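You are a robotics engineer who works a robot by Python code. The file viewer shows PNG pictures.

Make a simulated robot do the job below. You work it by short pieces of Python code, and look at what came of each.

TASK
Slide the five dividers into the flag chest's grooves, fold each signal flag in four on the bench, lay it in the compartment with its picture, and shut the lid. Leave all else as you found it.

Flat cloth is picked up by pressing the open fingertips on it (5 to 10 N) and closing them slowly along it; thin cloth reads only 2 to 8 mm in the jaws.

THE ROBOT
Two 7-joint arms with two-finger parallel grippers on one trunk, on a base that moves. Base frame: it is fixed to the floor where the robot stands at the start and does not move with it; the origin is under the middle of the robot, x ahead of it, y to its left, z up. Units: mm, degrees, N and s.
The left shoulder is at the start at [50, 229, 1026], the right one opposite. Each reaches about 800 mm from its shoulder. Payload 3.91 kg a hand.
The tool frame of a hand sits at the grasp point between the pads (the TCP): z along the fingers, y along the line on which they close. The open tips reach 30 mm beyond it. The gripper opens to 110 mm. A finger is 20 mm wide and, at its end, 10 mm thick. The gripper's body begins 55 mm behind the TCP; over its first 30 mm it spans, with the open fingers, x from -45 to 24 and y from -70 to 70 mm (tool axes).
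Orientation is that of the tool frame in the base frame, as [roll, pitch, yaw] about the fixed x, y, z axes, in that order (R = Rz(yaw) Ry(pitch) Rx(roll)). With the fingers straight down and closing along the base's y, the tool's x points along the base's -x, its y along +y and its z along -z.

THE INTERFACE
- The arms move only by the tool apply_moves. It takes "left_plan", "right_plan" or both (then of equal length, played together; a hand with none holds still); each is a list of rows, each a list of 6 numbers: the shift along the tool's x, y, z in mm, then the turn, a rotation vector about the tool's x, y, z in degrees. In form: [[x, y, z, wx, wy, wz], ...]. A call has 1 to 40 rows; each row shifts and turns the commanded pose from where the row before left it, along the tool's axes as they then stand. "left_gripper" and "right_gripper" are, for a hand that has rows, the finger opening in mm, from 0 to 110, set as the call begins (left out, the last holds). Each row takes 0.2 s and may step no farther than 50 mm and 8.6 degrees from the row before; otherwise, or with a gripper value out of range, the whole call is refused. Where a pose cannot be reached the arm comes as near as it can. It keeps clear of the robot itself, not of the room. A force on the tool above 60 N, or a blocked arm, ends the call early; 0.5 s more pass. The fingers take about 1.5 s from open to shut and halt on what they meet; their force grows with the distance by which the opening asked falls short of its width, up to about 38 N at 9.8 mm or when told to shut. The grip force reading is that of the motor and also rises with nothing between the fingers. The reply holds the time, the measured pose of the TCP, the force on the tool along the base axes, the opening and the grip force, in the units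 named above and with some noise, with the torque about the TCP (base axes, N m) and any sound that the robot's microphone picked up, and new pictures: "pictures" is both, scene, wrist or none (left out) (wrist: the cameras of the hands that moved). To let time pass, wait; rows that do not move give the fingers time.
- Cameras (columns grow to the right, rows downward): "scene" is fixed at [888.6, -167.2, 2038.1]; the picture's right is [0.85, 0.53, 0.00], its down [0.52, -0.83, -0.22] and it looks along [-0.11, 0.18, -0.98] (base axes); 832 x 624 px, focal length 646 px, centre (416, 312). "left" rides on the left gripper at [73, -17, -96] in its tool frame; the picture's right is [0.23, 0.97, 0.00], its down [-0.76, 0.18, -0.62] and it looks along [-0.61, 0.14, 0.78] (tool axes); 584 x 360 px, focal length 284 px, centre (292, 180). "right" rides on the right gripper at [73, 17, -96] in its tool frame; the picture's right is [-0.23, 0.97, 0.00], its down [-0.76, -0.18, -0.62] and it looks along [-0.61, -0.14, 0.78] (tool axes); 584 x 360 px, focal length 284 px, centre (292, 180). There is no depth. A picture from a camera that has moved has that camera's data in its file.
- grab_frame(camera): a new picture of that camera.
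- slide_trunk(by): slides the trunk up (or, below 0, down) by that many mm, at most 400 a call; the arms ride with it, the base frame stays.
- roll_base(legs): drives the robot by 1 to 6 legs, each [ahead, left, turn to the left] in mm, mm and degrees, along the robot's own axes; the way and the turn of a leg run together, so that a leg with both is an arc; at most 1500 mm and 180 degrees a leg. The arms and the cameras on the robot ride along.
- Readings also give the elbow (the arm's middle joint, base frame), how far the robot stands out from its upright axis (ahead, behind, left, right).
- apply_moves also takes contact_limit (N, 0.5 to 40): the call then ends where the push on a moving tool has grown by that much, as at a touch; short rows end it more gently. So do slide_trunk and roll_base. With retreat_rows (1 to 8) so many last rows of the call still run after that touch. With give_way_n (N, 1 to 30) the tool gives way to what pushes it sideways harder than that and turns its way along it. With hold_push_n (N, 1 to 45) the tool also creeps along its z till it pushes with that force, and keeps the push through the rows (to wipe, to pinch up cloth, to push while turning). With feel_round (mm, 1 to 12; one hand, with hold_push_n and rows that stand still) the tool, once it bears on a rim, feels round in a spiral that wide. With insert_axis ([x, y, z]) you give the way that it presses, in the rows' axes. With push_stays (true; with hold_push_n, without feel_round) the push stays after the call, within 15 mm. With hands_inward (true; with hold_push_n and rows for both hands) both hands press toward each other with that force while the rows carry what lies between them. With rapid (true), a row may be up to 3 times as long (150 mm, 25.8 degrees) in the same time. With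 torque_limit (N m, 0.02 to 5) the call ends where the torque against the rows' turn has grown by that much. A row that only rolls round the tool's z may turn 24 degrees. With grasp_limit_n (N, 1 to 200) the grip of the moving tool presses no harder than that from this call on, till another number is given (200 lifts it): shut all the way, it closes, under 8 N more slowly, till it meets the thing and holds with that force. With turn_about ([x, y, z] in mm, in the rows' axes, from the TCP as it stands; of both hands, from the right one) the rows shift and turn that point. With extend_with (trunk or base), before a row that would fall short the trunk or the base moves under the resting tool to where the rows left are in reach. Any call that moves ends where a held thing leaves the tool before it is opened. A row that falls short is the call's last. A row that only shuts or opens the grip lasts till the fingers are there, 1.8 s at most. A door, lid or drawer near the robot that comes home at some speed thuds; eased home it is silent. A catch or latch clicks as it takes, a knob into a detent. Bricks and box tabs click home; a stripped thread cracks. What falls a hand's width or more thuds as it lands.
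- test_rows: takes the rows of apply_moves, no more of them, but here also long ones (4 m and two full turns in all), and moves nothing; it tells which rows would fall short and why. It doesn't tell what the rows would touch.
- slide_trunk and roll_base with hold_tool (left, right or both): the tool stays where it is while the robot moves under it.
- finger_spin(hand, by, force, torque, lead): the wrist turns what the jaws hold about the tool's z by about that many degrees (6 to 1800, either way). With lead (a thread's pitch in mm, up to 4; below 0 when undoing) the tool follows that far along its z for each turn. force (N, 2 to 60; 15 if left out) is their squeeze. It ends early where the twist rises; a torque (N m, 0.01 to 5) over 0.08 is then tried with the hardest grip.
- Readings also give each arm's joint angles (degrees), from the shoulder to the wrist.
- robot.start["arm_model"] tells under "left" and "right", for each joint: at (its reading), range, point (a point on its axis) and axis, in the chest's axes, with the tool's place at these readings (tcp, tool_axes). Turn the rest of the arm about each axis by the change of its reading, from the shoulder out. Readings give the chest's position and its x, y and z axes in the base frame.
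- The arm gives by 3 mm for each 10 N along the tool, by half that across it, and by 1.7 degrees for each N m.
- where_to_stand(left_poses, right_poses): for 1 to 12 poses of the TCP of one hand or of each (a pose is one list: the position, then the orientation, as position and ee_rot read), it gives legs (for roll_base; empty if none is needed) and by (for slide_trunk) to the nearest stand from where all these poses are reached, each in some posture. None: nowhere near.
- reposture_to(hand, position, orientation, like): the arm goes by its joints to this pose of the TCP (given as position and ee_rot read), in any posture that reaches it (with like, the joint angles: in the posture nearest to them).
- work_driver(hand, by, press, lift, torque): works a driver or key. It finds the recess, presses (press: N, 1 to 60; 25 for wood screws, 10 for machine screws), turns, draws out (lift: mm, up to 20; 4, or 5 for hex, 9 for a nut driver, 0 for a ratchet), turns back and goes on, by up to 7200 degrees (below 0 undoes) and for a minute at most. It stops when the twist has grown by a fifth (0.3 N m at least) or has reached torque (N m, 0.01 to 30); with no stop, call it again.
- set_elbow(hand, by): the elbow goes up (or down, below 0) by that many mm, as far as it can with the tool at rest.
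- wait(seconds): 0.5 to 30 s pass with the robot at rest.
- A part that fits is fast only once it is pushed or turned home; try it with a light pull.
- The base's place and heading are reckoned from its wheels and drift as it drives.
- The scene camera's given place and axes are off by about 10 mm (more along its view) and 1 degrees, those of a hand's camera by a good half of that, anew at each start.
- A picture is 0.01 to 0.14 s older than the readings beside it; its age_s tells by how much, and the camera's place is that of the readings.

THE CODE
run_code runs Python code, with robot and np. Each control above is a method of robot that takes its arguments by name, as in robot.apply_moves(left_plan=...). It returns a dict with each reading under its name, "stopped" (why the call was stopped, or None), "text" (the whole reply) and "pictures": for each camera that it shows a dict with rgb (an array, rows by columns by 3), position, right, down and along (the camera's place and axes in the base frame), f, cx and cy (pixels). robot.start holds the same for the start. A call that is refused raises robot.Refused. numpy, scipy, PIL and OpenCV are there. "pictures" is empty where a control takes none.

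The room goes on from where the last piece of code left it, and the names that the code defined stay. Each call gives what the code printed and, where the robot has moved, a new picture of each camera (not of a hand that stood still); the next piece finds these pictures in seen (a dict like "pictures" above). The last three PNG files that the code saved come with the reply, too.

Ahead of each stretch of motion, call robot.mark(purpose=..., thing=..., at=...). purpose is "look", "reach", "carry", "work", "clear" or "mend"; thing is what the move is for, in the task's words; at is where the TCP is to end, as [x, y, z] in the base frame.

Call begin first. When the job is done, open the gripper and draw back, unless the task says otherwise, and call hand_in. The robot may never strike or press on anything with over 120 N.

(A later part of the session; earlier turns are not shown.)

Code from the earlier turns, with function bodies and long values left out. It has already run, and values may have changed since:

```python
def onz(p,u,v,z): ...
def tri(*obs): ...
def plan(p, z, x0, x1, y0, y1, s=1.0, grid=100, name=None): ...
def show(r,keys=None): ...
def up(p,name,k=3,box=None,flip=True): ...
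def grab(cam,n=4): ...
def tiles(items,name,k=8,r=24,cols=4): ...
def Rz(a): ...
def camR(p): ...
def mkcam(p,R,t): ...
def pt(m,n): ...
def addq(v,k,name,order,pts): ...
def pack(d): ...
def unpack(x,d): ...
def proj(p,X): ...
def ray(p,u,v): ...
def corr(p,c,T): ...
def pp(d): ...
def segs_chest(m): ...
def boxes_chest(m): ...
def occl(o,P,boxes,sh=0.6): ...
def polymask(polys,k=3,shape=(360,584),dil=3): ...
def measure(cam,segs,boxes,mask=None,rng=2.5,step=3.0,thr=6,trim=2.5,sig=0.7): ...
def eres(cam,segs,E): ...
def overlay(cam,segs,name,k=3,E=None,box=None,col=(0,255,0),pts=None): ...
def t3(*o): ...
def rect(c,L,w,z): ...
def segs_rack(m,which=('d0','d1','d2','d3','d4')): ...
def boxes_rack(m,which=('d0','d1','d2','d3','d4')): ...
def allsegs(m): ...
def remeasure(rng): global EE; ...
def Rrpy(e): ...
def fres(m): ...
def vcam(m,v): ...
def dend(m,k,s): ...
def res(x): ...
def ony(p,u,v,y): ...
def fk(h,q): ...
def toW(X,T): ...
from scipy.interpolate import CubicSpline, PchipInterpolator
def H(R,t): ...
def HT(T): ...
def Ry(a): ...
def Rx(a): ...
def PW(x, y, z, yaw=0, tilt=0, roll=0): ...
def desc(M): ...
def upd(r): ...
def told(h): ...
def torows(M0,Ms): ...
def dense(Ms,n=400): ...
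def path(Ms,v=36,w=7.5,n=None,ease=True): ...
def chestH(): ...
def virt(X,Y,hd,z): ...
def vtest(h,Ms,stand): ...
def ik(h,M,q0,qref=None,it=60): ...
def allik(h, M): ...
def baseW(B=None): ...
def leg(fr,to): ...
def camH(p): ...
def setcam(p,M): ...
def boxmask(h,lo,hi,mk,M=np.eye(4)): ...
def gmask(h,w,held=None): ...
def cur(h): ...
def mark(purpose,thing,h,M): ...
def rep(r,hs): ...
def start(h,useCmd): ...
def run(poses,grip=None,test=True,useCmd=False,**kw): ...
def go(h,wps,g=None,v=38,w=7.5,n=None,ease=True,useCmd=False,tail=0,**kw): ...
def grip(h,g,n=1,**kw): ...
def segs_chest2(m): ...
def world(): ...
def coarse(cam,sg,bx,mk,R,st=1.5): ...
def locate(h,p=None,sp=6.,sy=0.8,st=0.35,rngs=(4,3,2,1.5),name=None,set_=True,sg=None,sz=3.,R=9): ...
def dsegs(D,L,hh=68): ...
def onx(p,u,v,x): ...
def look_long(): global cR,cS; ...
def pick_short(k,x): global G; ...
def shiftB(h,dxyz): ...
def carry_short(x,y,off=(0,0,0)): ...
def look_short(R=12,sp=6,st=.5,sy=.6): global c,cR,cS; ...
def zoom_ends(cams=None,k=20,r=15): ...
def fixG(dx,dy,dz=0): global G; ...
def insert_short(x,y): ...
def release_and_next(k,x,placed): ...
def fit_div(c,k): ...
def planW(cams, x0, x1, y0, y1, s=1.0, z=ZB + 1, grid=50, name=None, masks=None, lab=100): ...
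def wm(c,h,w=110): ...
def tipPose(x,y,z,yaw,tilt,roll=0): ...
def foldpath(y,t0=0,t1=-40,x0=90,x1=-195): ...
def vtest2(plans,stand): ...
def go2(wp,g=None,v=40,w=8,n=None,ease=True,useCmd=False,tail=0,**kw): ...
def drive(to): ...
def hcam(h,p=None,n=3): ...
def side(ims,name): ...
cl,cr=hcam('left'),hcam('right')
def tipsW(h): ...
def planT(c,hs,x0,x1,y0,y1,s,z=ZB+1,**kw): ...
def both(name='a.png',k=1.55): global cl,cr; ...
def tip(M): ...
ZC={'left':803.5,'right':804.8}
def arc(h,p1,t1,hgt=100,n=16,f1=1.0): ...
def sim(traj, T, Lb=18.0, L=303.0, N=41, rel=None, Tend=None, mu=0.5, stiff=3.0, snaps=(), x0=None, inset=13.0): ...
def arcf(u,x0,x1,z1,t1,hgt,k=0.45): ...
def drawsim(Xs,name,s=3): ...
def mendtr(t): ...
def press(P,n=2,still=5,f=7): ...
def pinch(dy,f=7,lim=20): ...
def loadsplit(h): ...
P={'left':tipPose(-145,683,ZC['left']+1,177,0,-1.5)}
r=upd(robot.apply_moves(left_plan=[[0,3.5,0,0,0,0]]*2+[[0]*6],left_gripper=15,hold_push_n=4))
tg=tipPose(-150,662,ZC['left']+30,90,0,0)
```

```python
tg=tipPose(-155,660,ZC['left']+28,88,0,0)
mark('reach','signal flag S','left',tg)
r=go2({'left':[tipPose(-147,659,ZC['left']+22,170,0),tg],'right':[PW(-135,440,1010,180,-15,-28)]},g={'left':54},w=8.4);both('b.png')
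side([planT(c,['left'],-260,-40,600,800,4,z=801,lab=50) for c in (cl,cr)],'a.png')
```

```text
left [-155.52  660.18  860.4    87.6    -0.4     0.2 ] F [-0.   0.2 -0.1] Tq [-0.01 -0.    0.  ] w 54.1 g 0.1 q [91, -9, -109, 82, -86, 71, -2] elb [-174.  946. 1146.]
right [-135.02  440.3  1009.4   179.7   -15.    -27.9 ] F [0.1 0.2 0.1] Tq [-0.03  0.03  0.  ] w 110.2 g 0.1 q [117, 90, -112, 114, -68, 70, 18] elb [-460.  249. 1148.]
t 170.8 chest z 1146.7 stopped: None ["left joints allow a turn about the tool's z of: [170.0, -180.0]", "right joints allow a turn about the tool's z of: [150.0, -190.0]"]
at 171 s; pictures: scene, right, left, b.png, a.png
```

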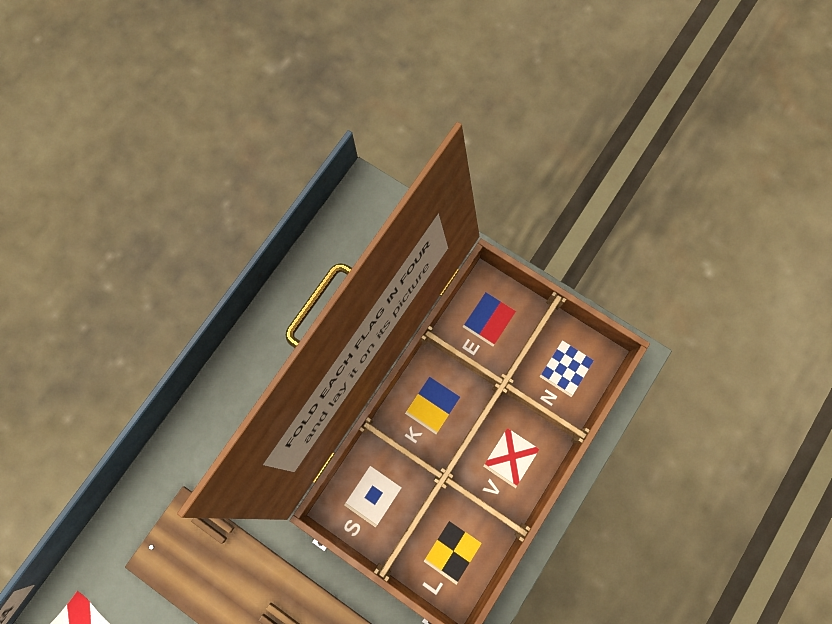

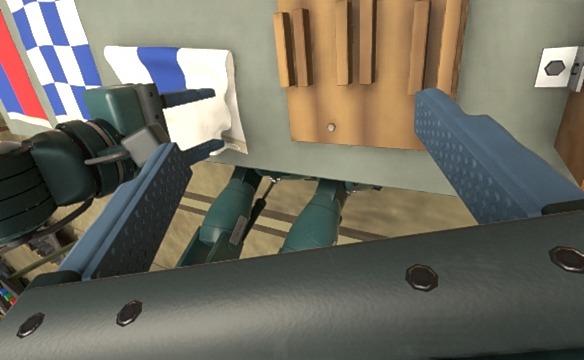

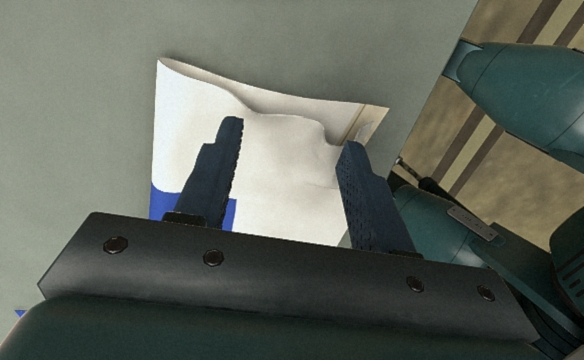

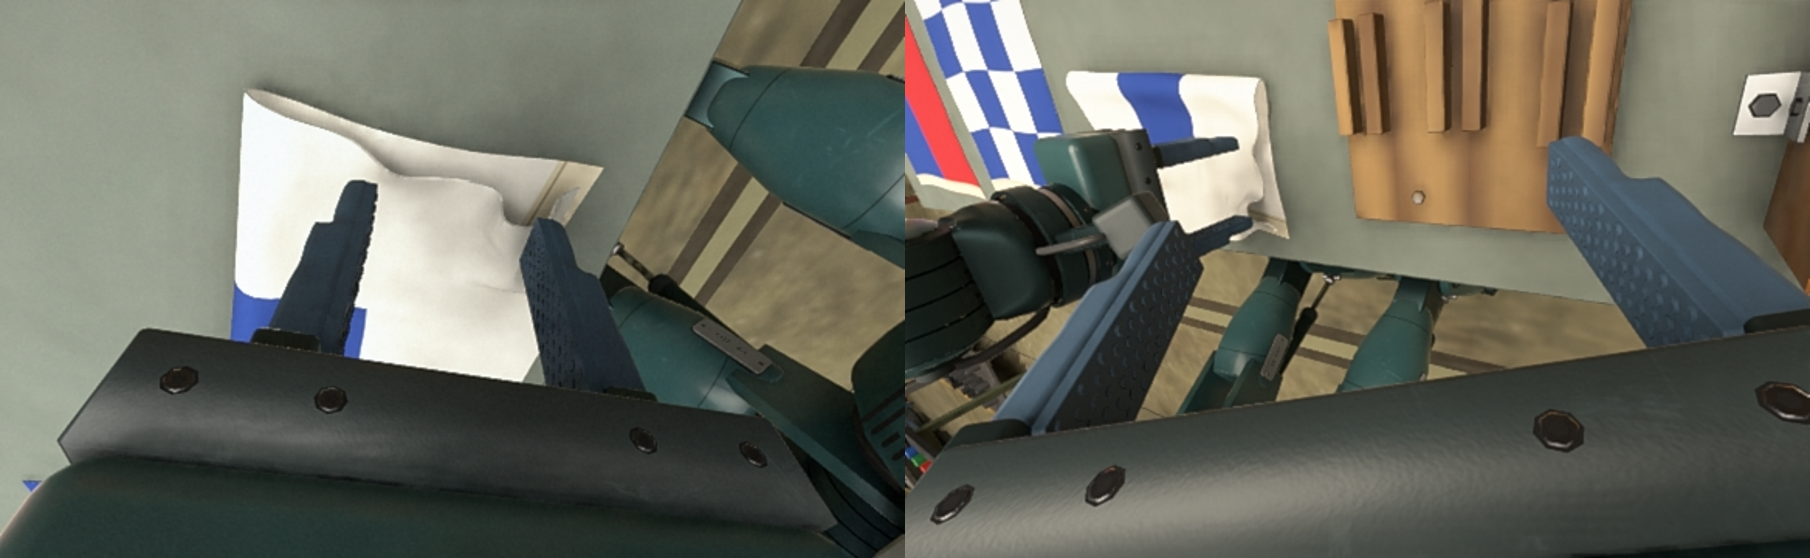

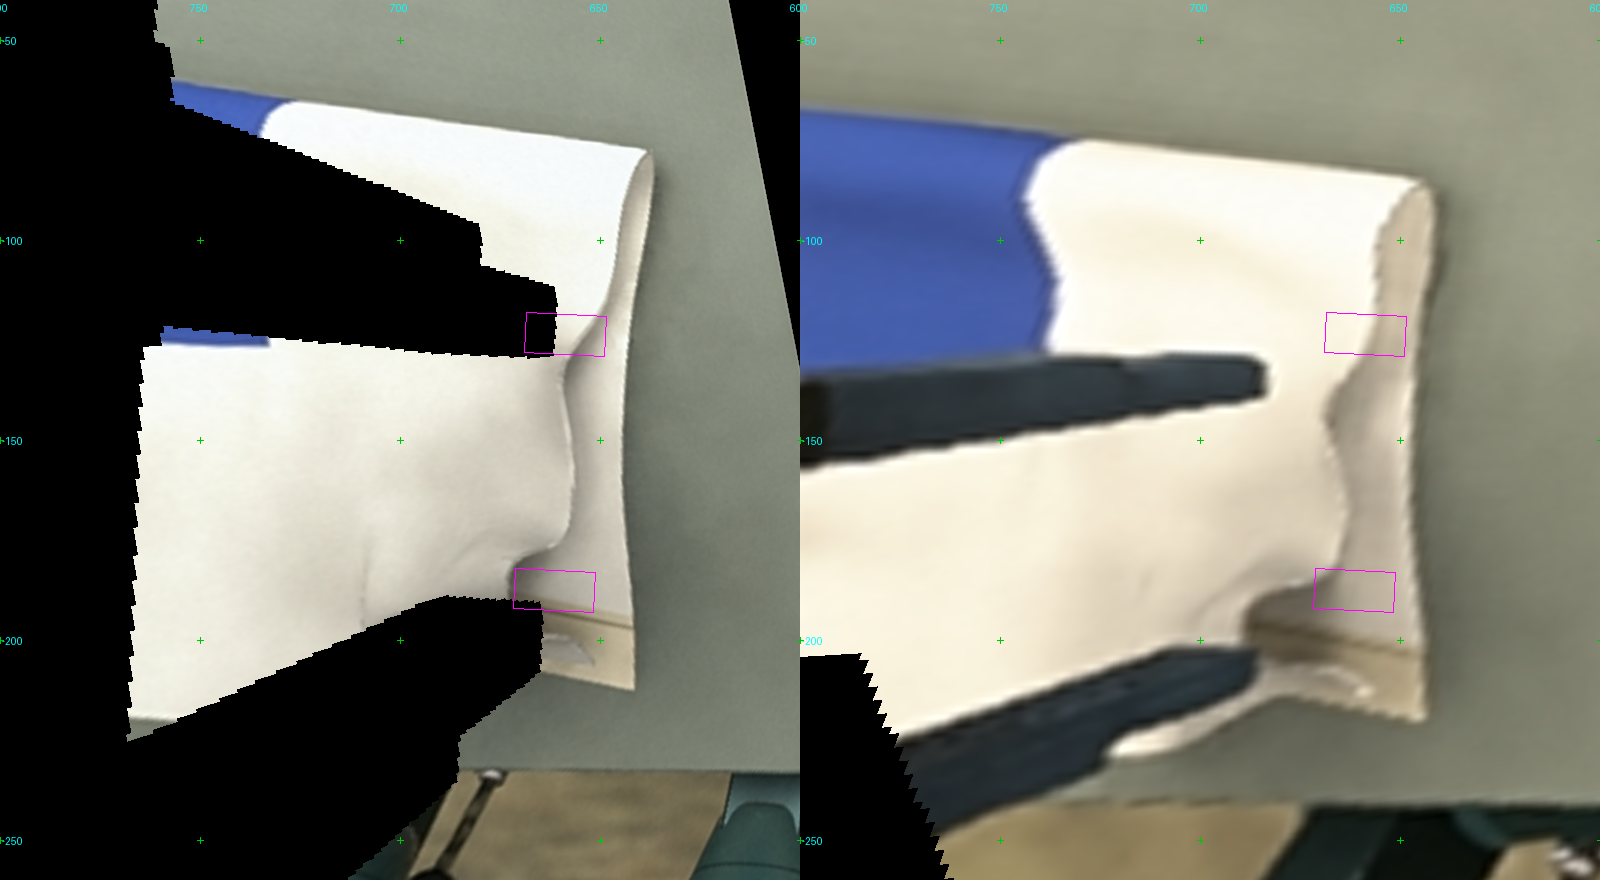

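```python
P={'left':tipPose(-152,654.5,ZC['left']+2,89,3,0)}
mark('work','signal flag S','left',P['left'])
r=press(P,n=3,still=4,f=9);loadsplit('left')
r=upd(robot.apply_moves(left_plan=[[0]*6]*11,left_gripper=0,hold_push_n=9,grasp_limit_n=20));rep(r,['left'])
both('b.png');up(cr,'c.png',7,box=(130,30,300,190),flip=False)
side([planT(c,['left'],-260,-40,600,800,4,z=801,lab=50) for c in (cl,cr)],'a.png')
```

```text
left [-152.21  652.79  833.1    89.1     3.3     0.1 ] F [-0.6  2.7  8.9] Tq [ 0.06  0.12 -0.02] w 54.1 g 0.0 q [88, -13, -112, 75, -86, 72, -3] elb [-181.  921. 1129.]
t 172.3 chest z 1146.7 stopped: None ["left joints allow a turn about the tool's z of: [170.0, -170.0]"]
left load acts at tool y 11.1 F [-3.15  0.64 -8.73]
left [-151.12  652.01  833.2    89.1     2.9    -0.2 ] F [ 1.5 -0.1  9.6] Tq [ 0.02  0.01 -0.01] w 4.1 g 20.2 q [88, -13, -112, 75, -87, 72, -3] elb [-181.  921. 1129.]
t 177.1 chest z 1146.7 stopped: None ["left joints allow a turn about the tool's z of: [170.0, -170.0]"]
at 177 s; pictures: scene, left, b.png, c.png, a.png
```

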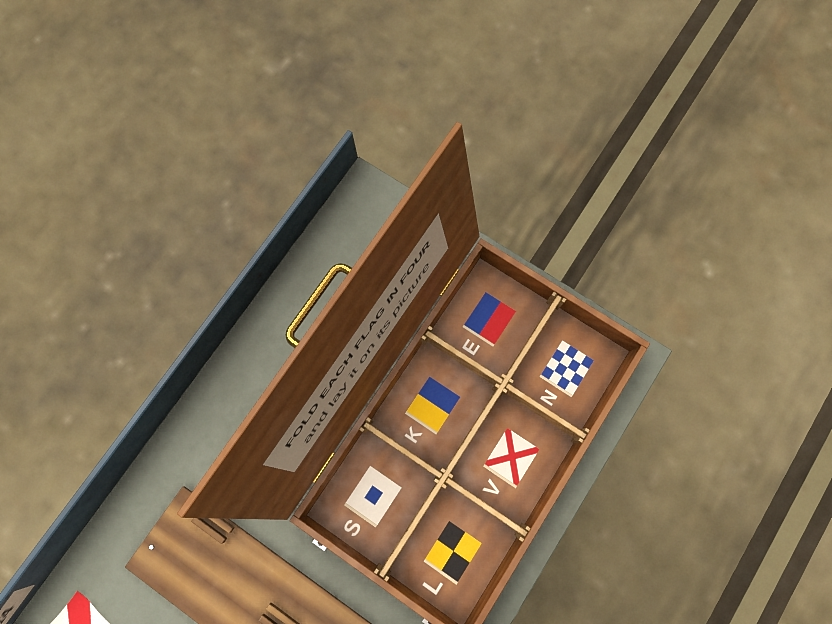

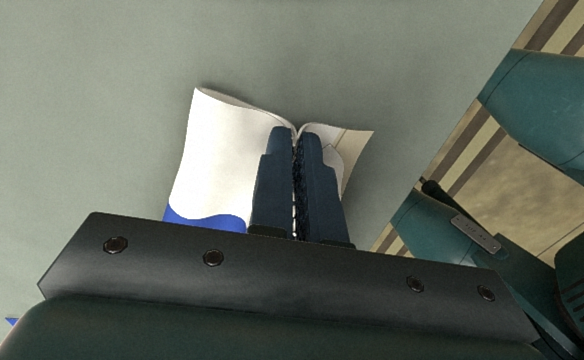

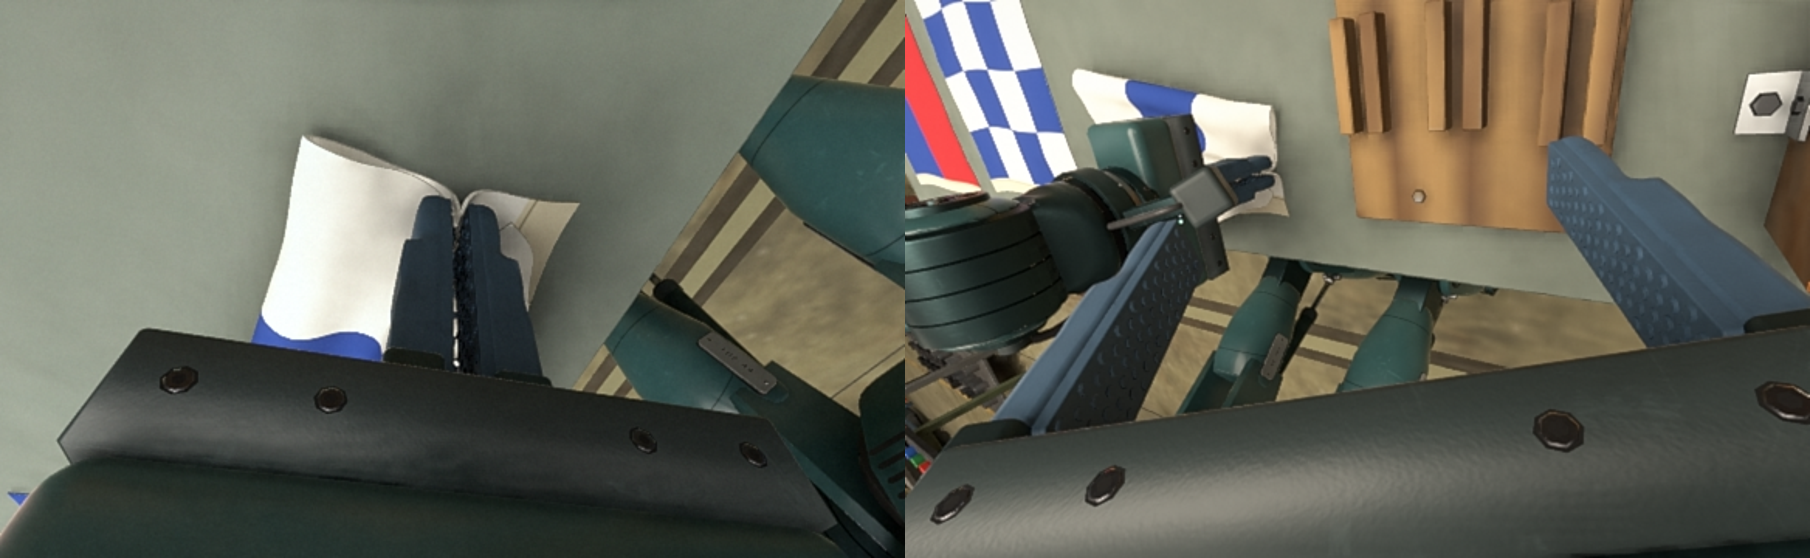

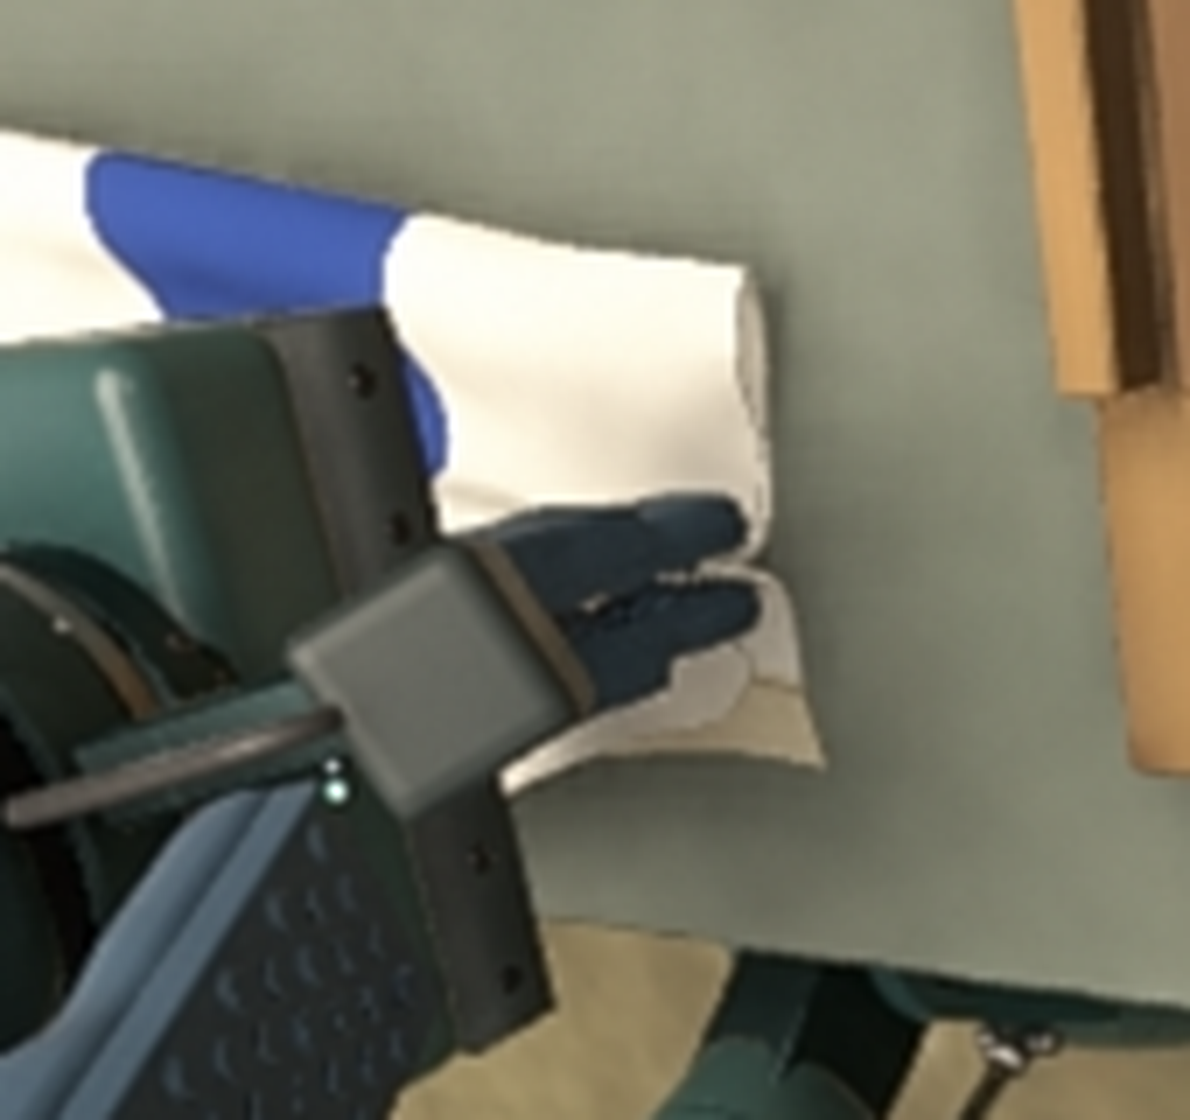

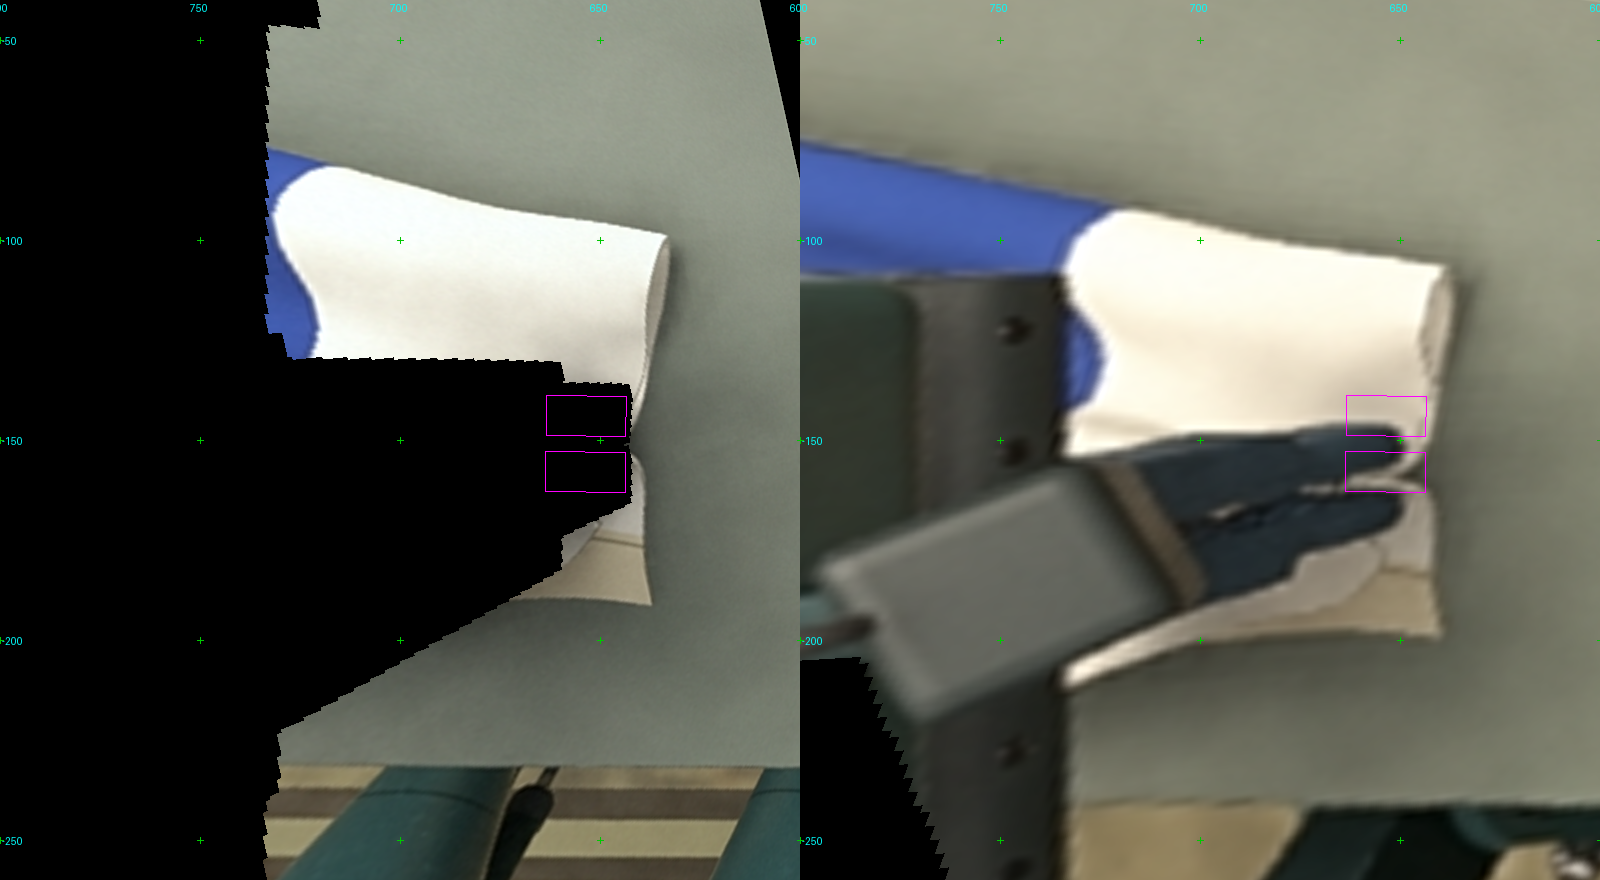

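```python
def tri_path(u,x0,xm,zm,x1,z1,t1):
    s=np.clip(u,0,1);P=np.array([[x0,0],[x0*.72+xm*.28,zm*.5],[xm,zm],[x1,z1]]);k=np.array([0,.25,.55,1])
    return [*PchipInterpolator(k,P)(s),t1*min(1,s*1.15)]
cand=[(x1,z1,70) for z1 in (28,) for x1 in (35,45,55,65)]
us=np.linspace(0,1,60);TP=np.array([[tri_path(u,236.5,125,103,*c) for u in us] for c in cand])
for Lb in (20,25,30):
    o=sim(lambda t:TP[:,min(59,int(t/2*59))]*(1-(t/2*59)%1)+TP[:,min(59,int(t/2*59)+1)]*((t/2*59)%1),2.,Lb=Lb,L=248.,N=34,rel=2.4,Tend=3.4,snaps=[2.39],mu=.7,stiff=4,inset=11.5)
    for cnd,a,b in zip(cand,o[2.39],o['end']): print(Lb,cnd,'held crease',round(a[:,0].max()-a[0,0]),'slide',round(b[0,0]),'top-bottom',round(b[-1,0]-b[0,0]),'crease',round(b[:,0].max()-b[0,0]))
    if Lb==25: drawsim(list(o[2.39])+list(o['end']),'a.png')
print(onz(cr,106,47,812),onz(cr,112,52,803))
```

```text
20 (35, 28, 70) held crease 117 slide -2 top-bottom -2 crease 117
20 (45, 28, 70) held crease 121 slide -2 top-bottom 7 crease 121
20 (55, 28, 70) held crease 125 slide -2 top-bottom 16 crease 125
20 (65, 28, 70) held crease 131 slide -2 top-bottom 25 crease 130
25 (35, 28, 70) held crease 116 slide -4 top-bottom 0 crease 116
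25 (45, 28, 70) held crease 121 slide -4 top-bottom 9 crease 120
25 (55, 28, 70) held crease 125 slide -4 top-bottom 20 crease 125
25 (65, 28, 70) held crease 131 slide -4 top-bottom 32 crease 131
30 (35, 28, 70) held crease 116 slide -6 top-bottom 4 crease 116
30 (45, 28, 70) held crease 121 slide -6 top-bottom 15 crease 122
30 (55, 28, 70) held crease 126 slide -6 top-bottom 27 crease 127
30 (65, 28, 70) held crease 132 slide -6 top-bottom 41 crease 134
[-60.17 886.97 812.  ] [-67.63 890.69 803.  ]
at 177 s; pictures: a.png
```

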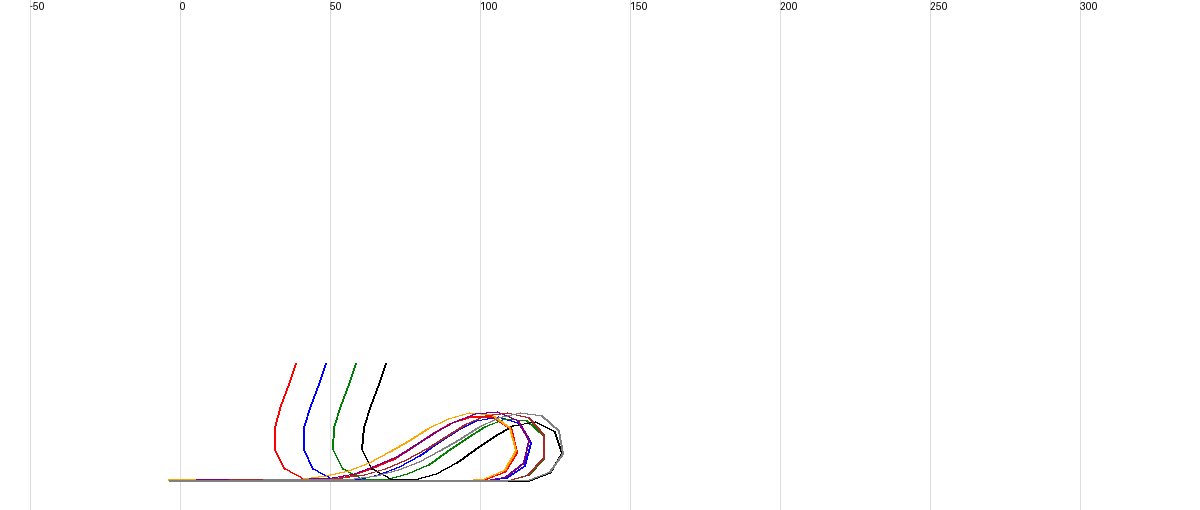

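```python
z0=803.
wp=[tipPose(-149,682,z0+52,88,-14),tipPose(-142,760,z0+101,86,-38),tipPose(-139,795,z0+68,85,-57),tipPose(-136,829,z0+29,84,-70)]
mark('work','signal flag S','left',wp[-1])
r=go('left',wp,v=20,w=6);both('b.png');up(cr,'c.png',7,box=(60,20,260,190),flip=False)
side([planT(c,['left'],-260,-20,680,950,3.3,z=802,lab=50) for c in (cl,cr)],'a.png')
```

```text
left [-133.28  857.67  841.3    84.4   -70.2     0.2 ] F [-0.1 -1.   3.9] Tq [-0.14  0.02  0.02] w 4.1 g 19.1 q [46, 50, -75, 96, -43, 46, -94] elb [-321. 1234.  999.]
t 180.8 chest z 1146.7 stopped: None ["left joints allow a turn about the tool's z of: [90.0, -320.0]"]
at 181 s; pictures: scene, left, b.png, c.png, a.png
```

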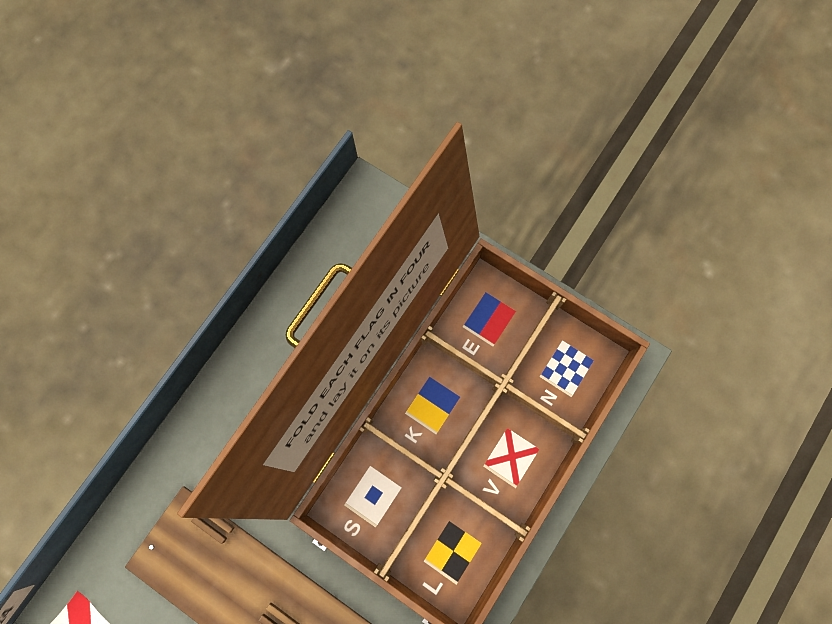

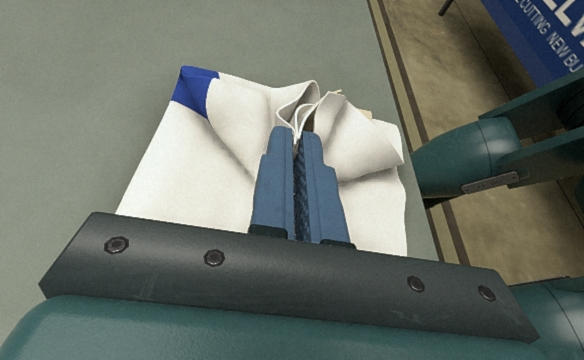

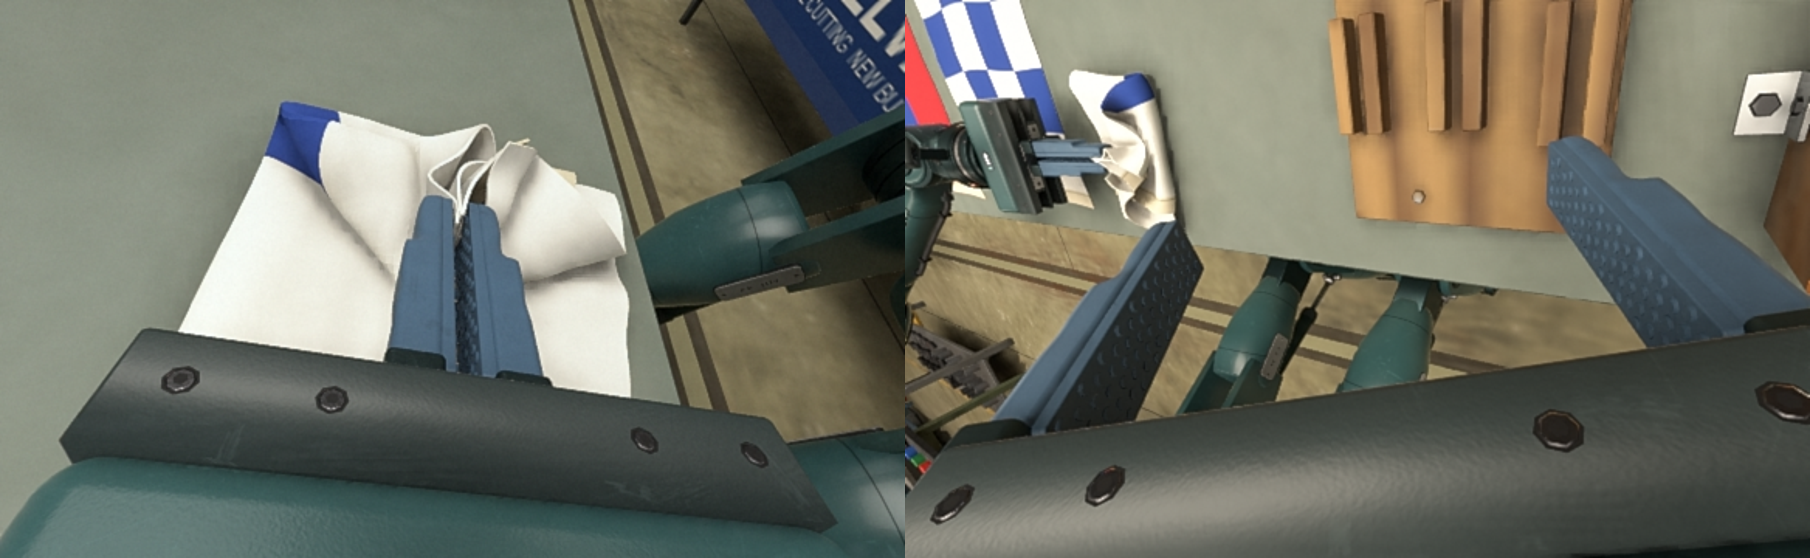

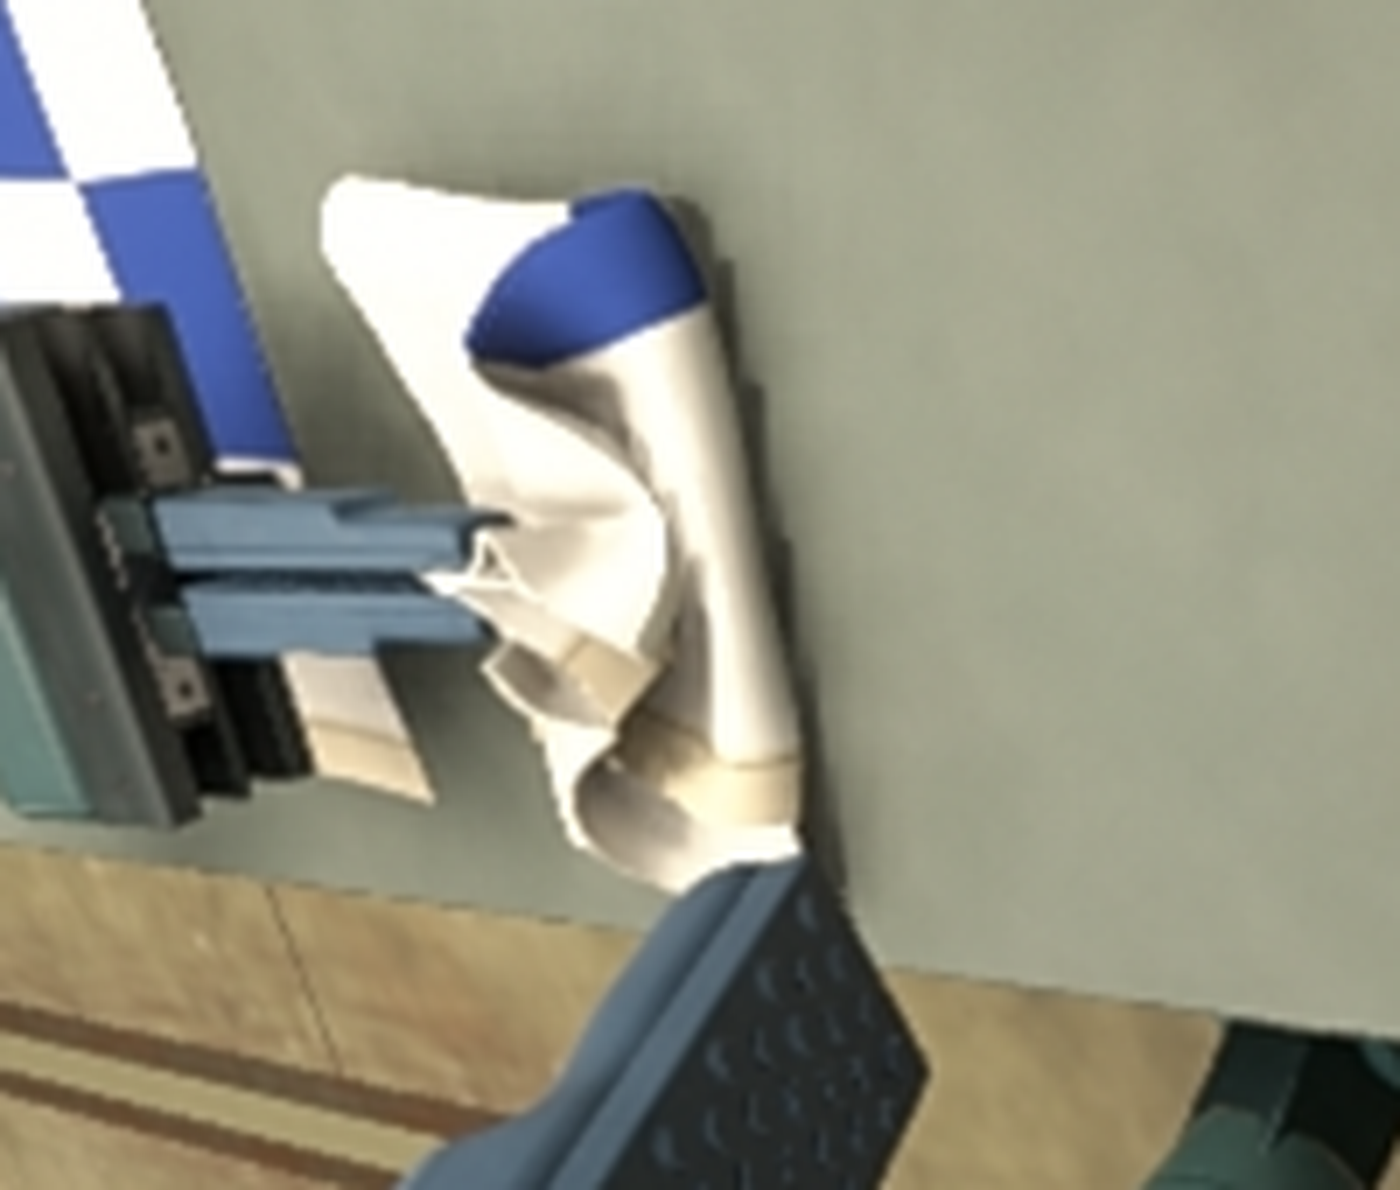

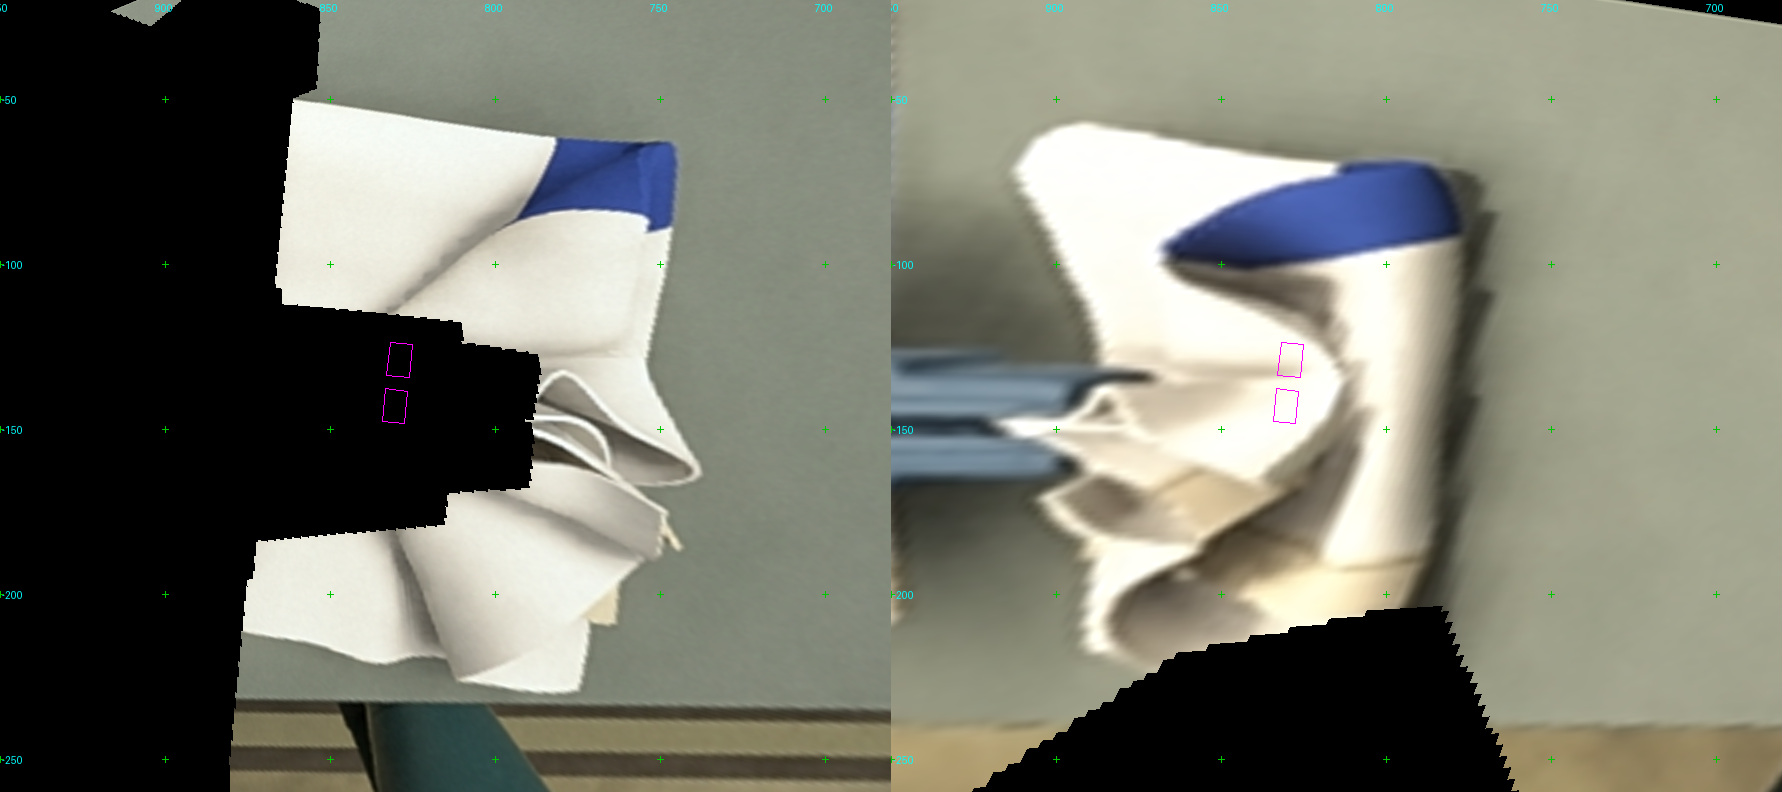

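```python
wp=[tipPose(-135,838,z0+31,84,-70),tipPose(-131,900,z0+33,84,-68)]
mark('clear','signal flag S','left',wp[-1])
r=go('left',wp,g=70,n=7);both('b.png');up(cr,'c.png',7,box=(60,20,260,190),flip=False)
side([planT(c,['left'],-260,-20,700,970,3.3,z=802,lab=50) for c in (cl,cr)],'a.png')
```

```text
left [-128.32  927.99  846.3    84.3   -67.5     0.3 ] F [ 0.  -0.1 -0.5] Tq [-0.04  0.02 -0.02] w 69.7 g 0.1 q [46, 58, -74, 95, -39, 54, -98] elb [-342. 1262. 1025.]
t 182.4 chest z 1147.3 stopped: None ["left joints allow a turn about the tool's z of: [80.0, -310.0]"]
at 182 s; pictures: scene, left, b.png, c.png, a.png
```

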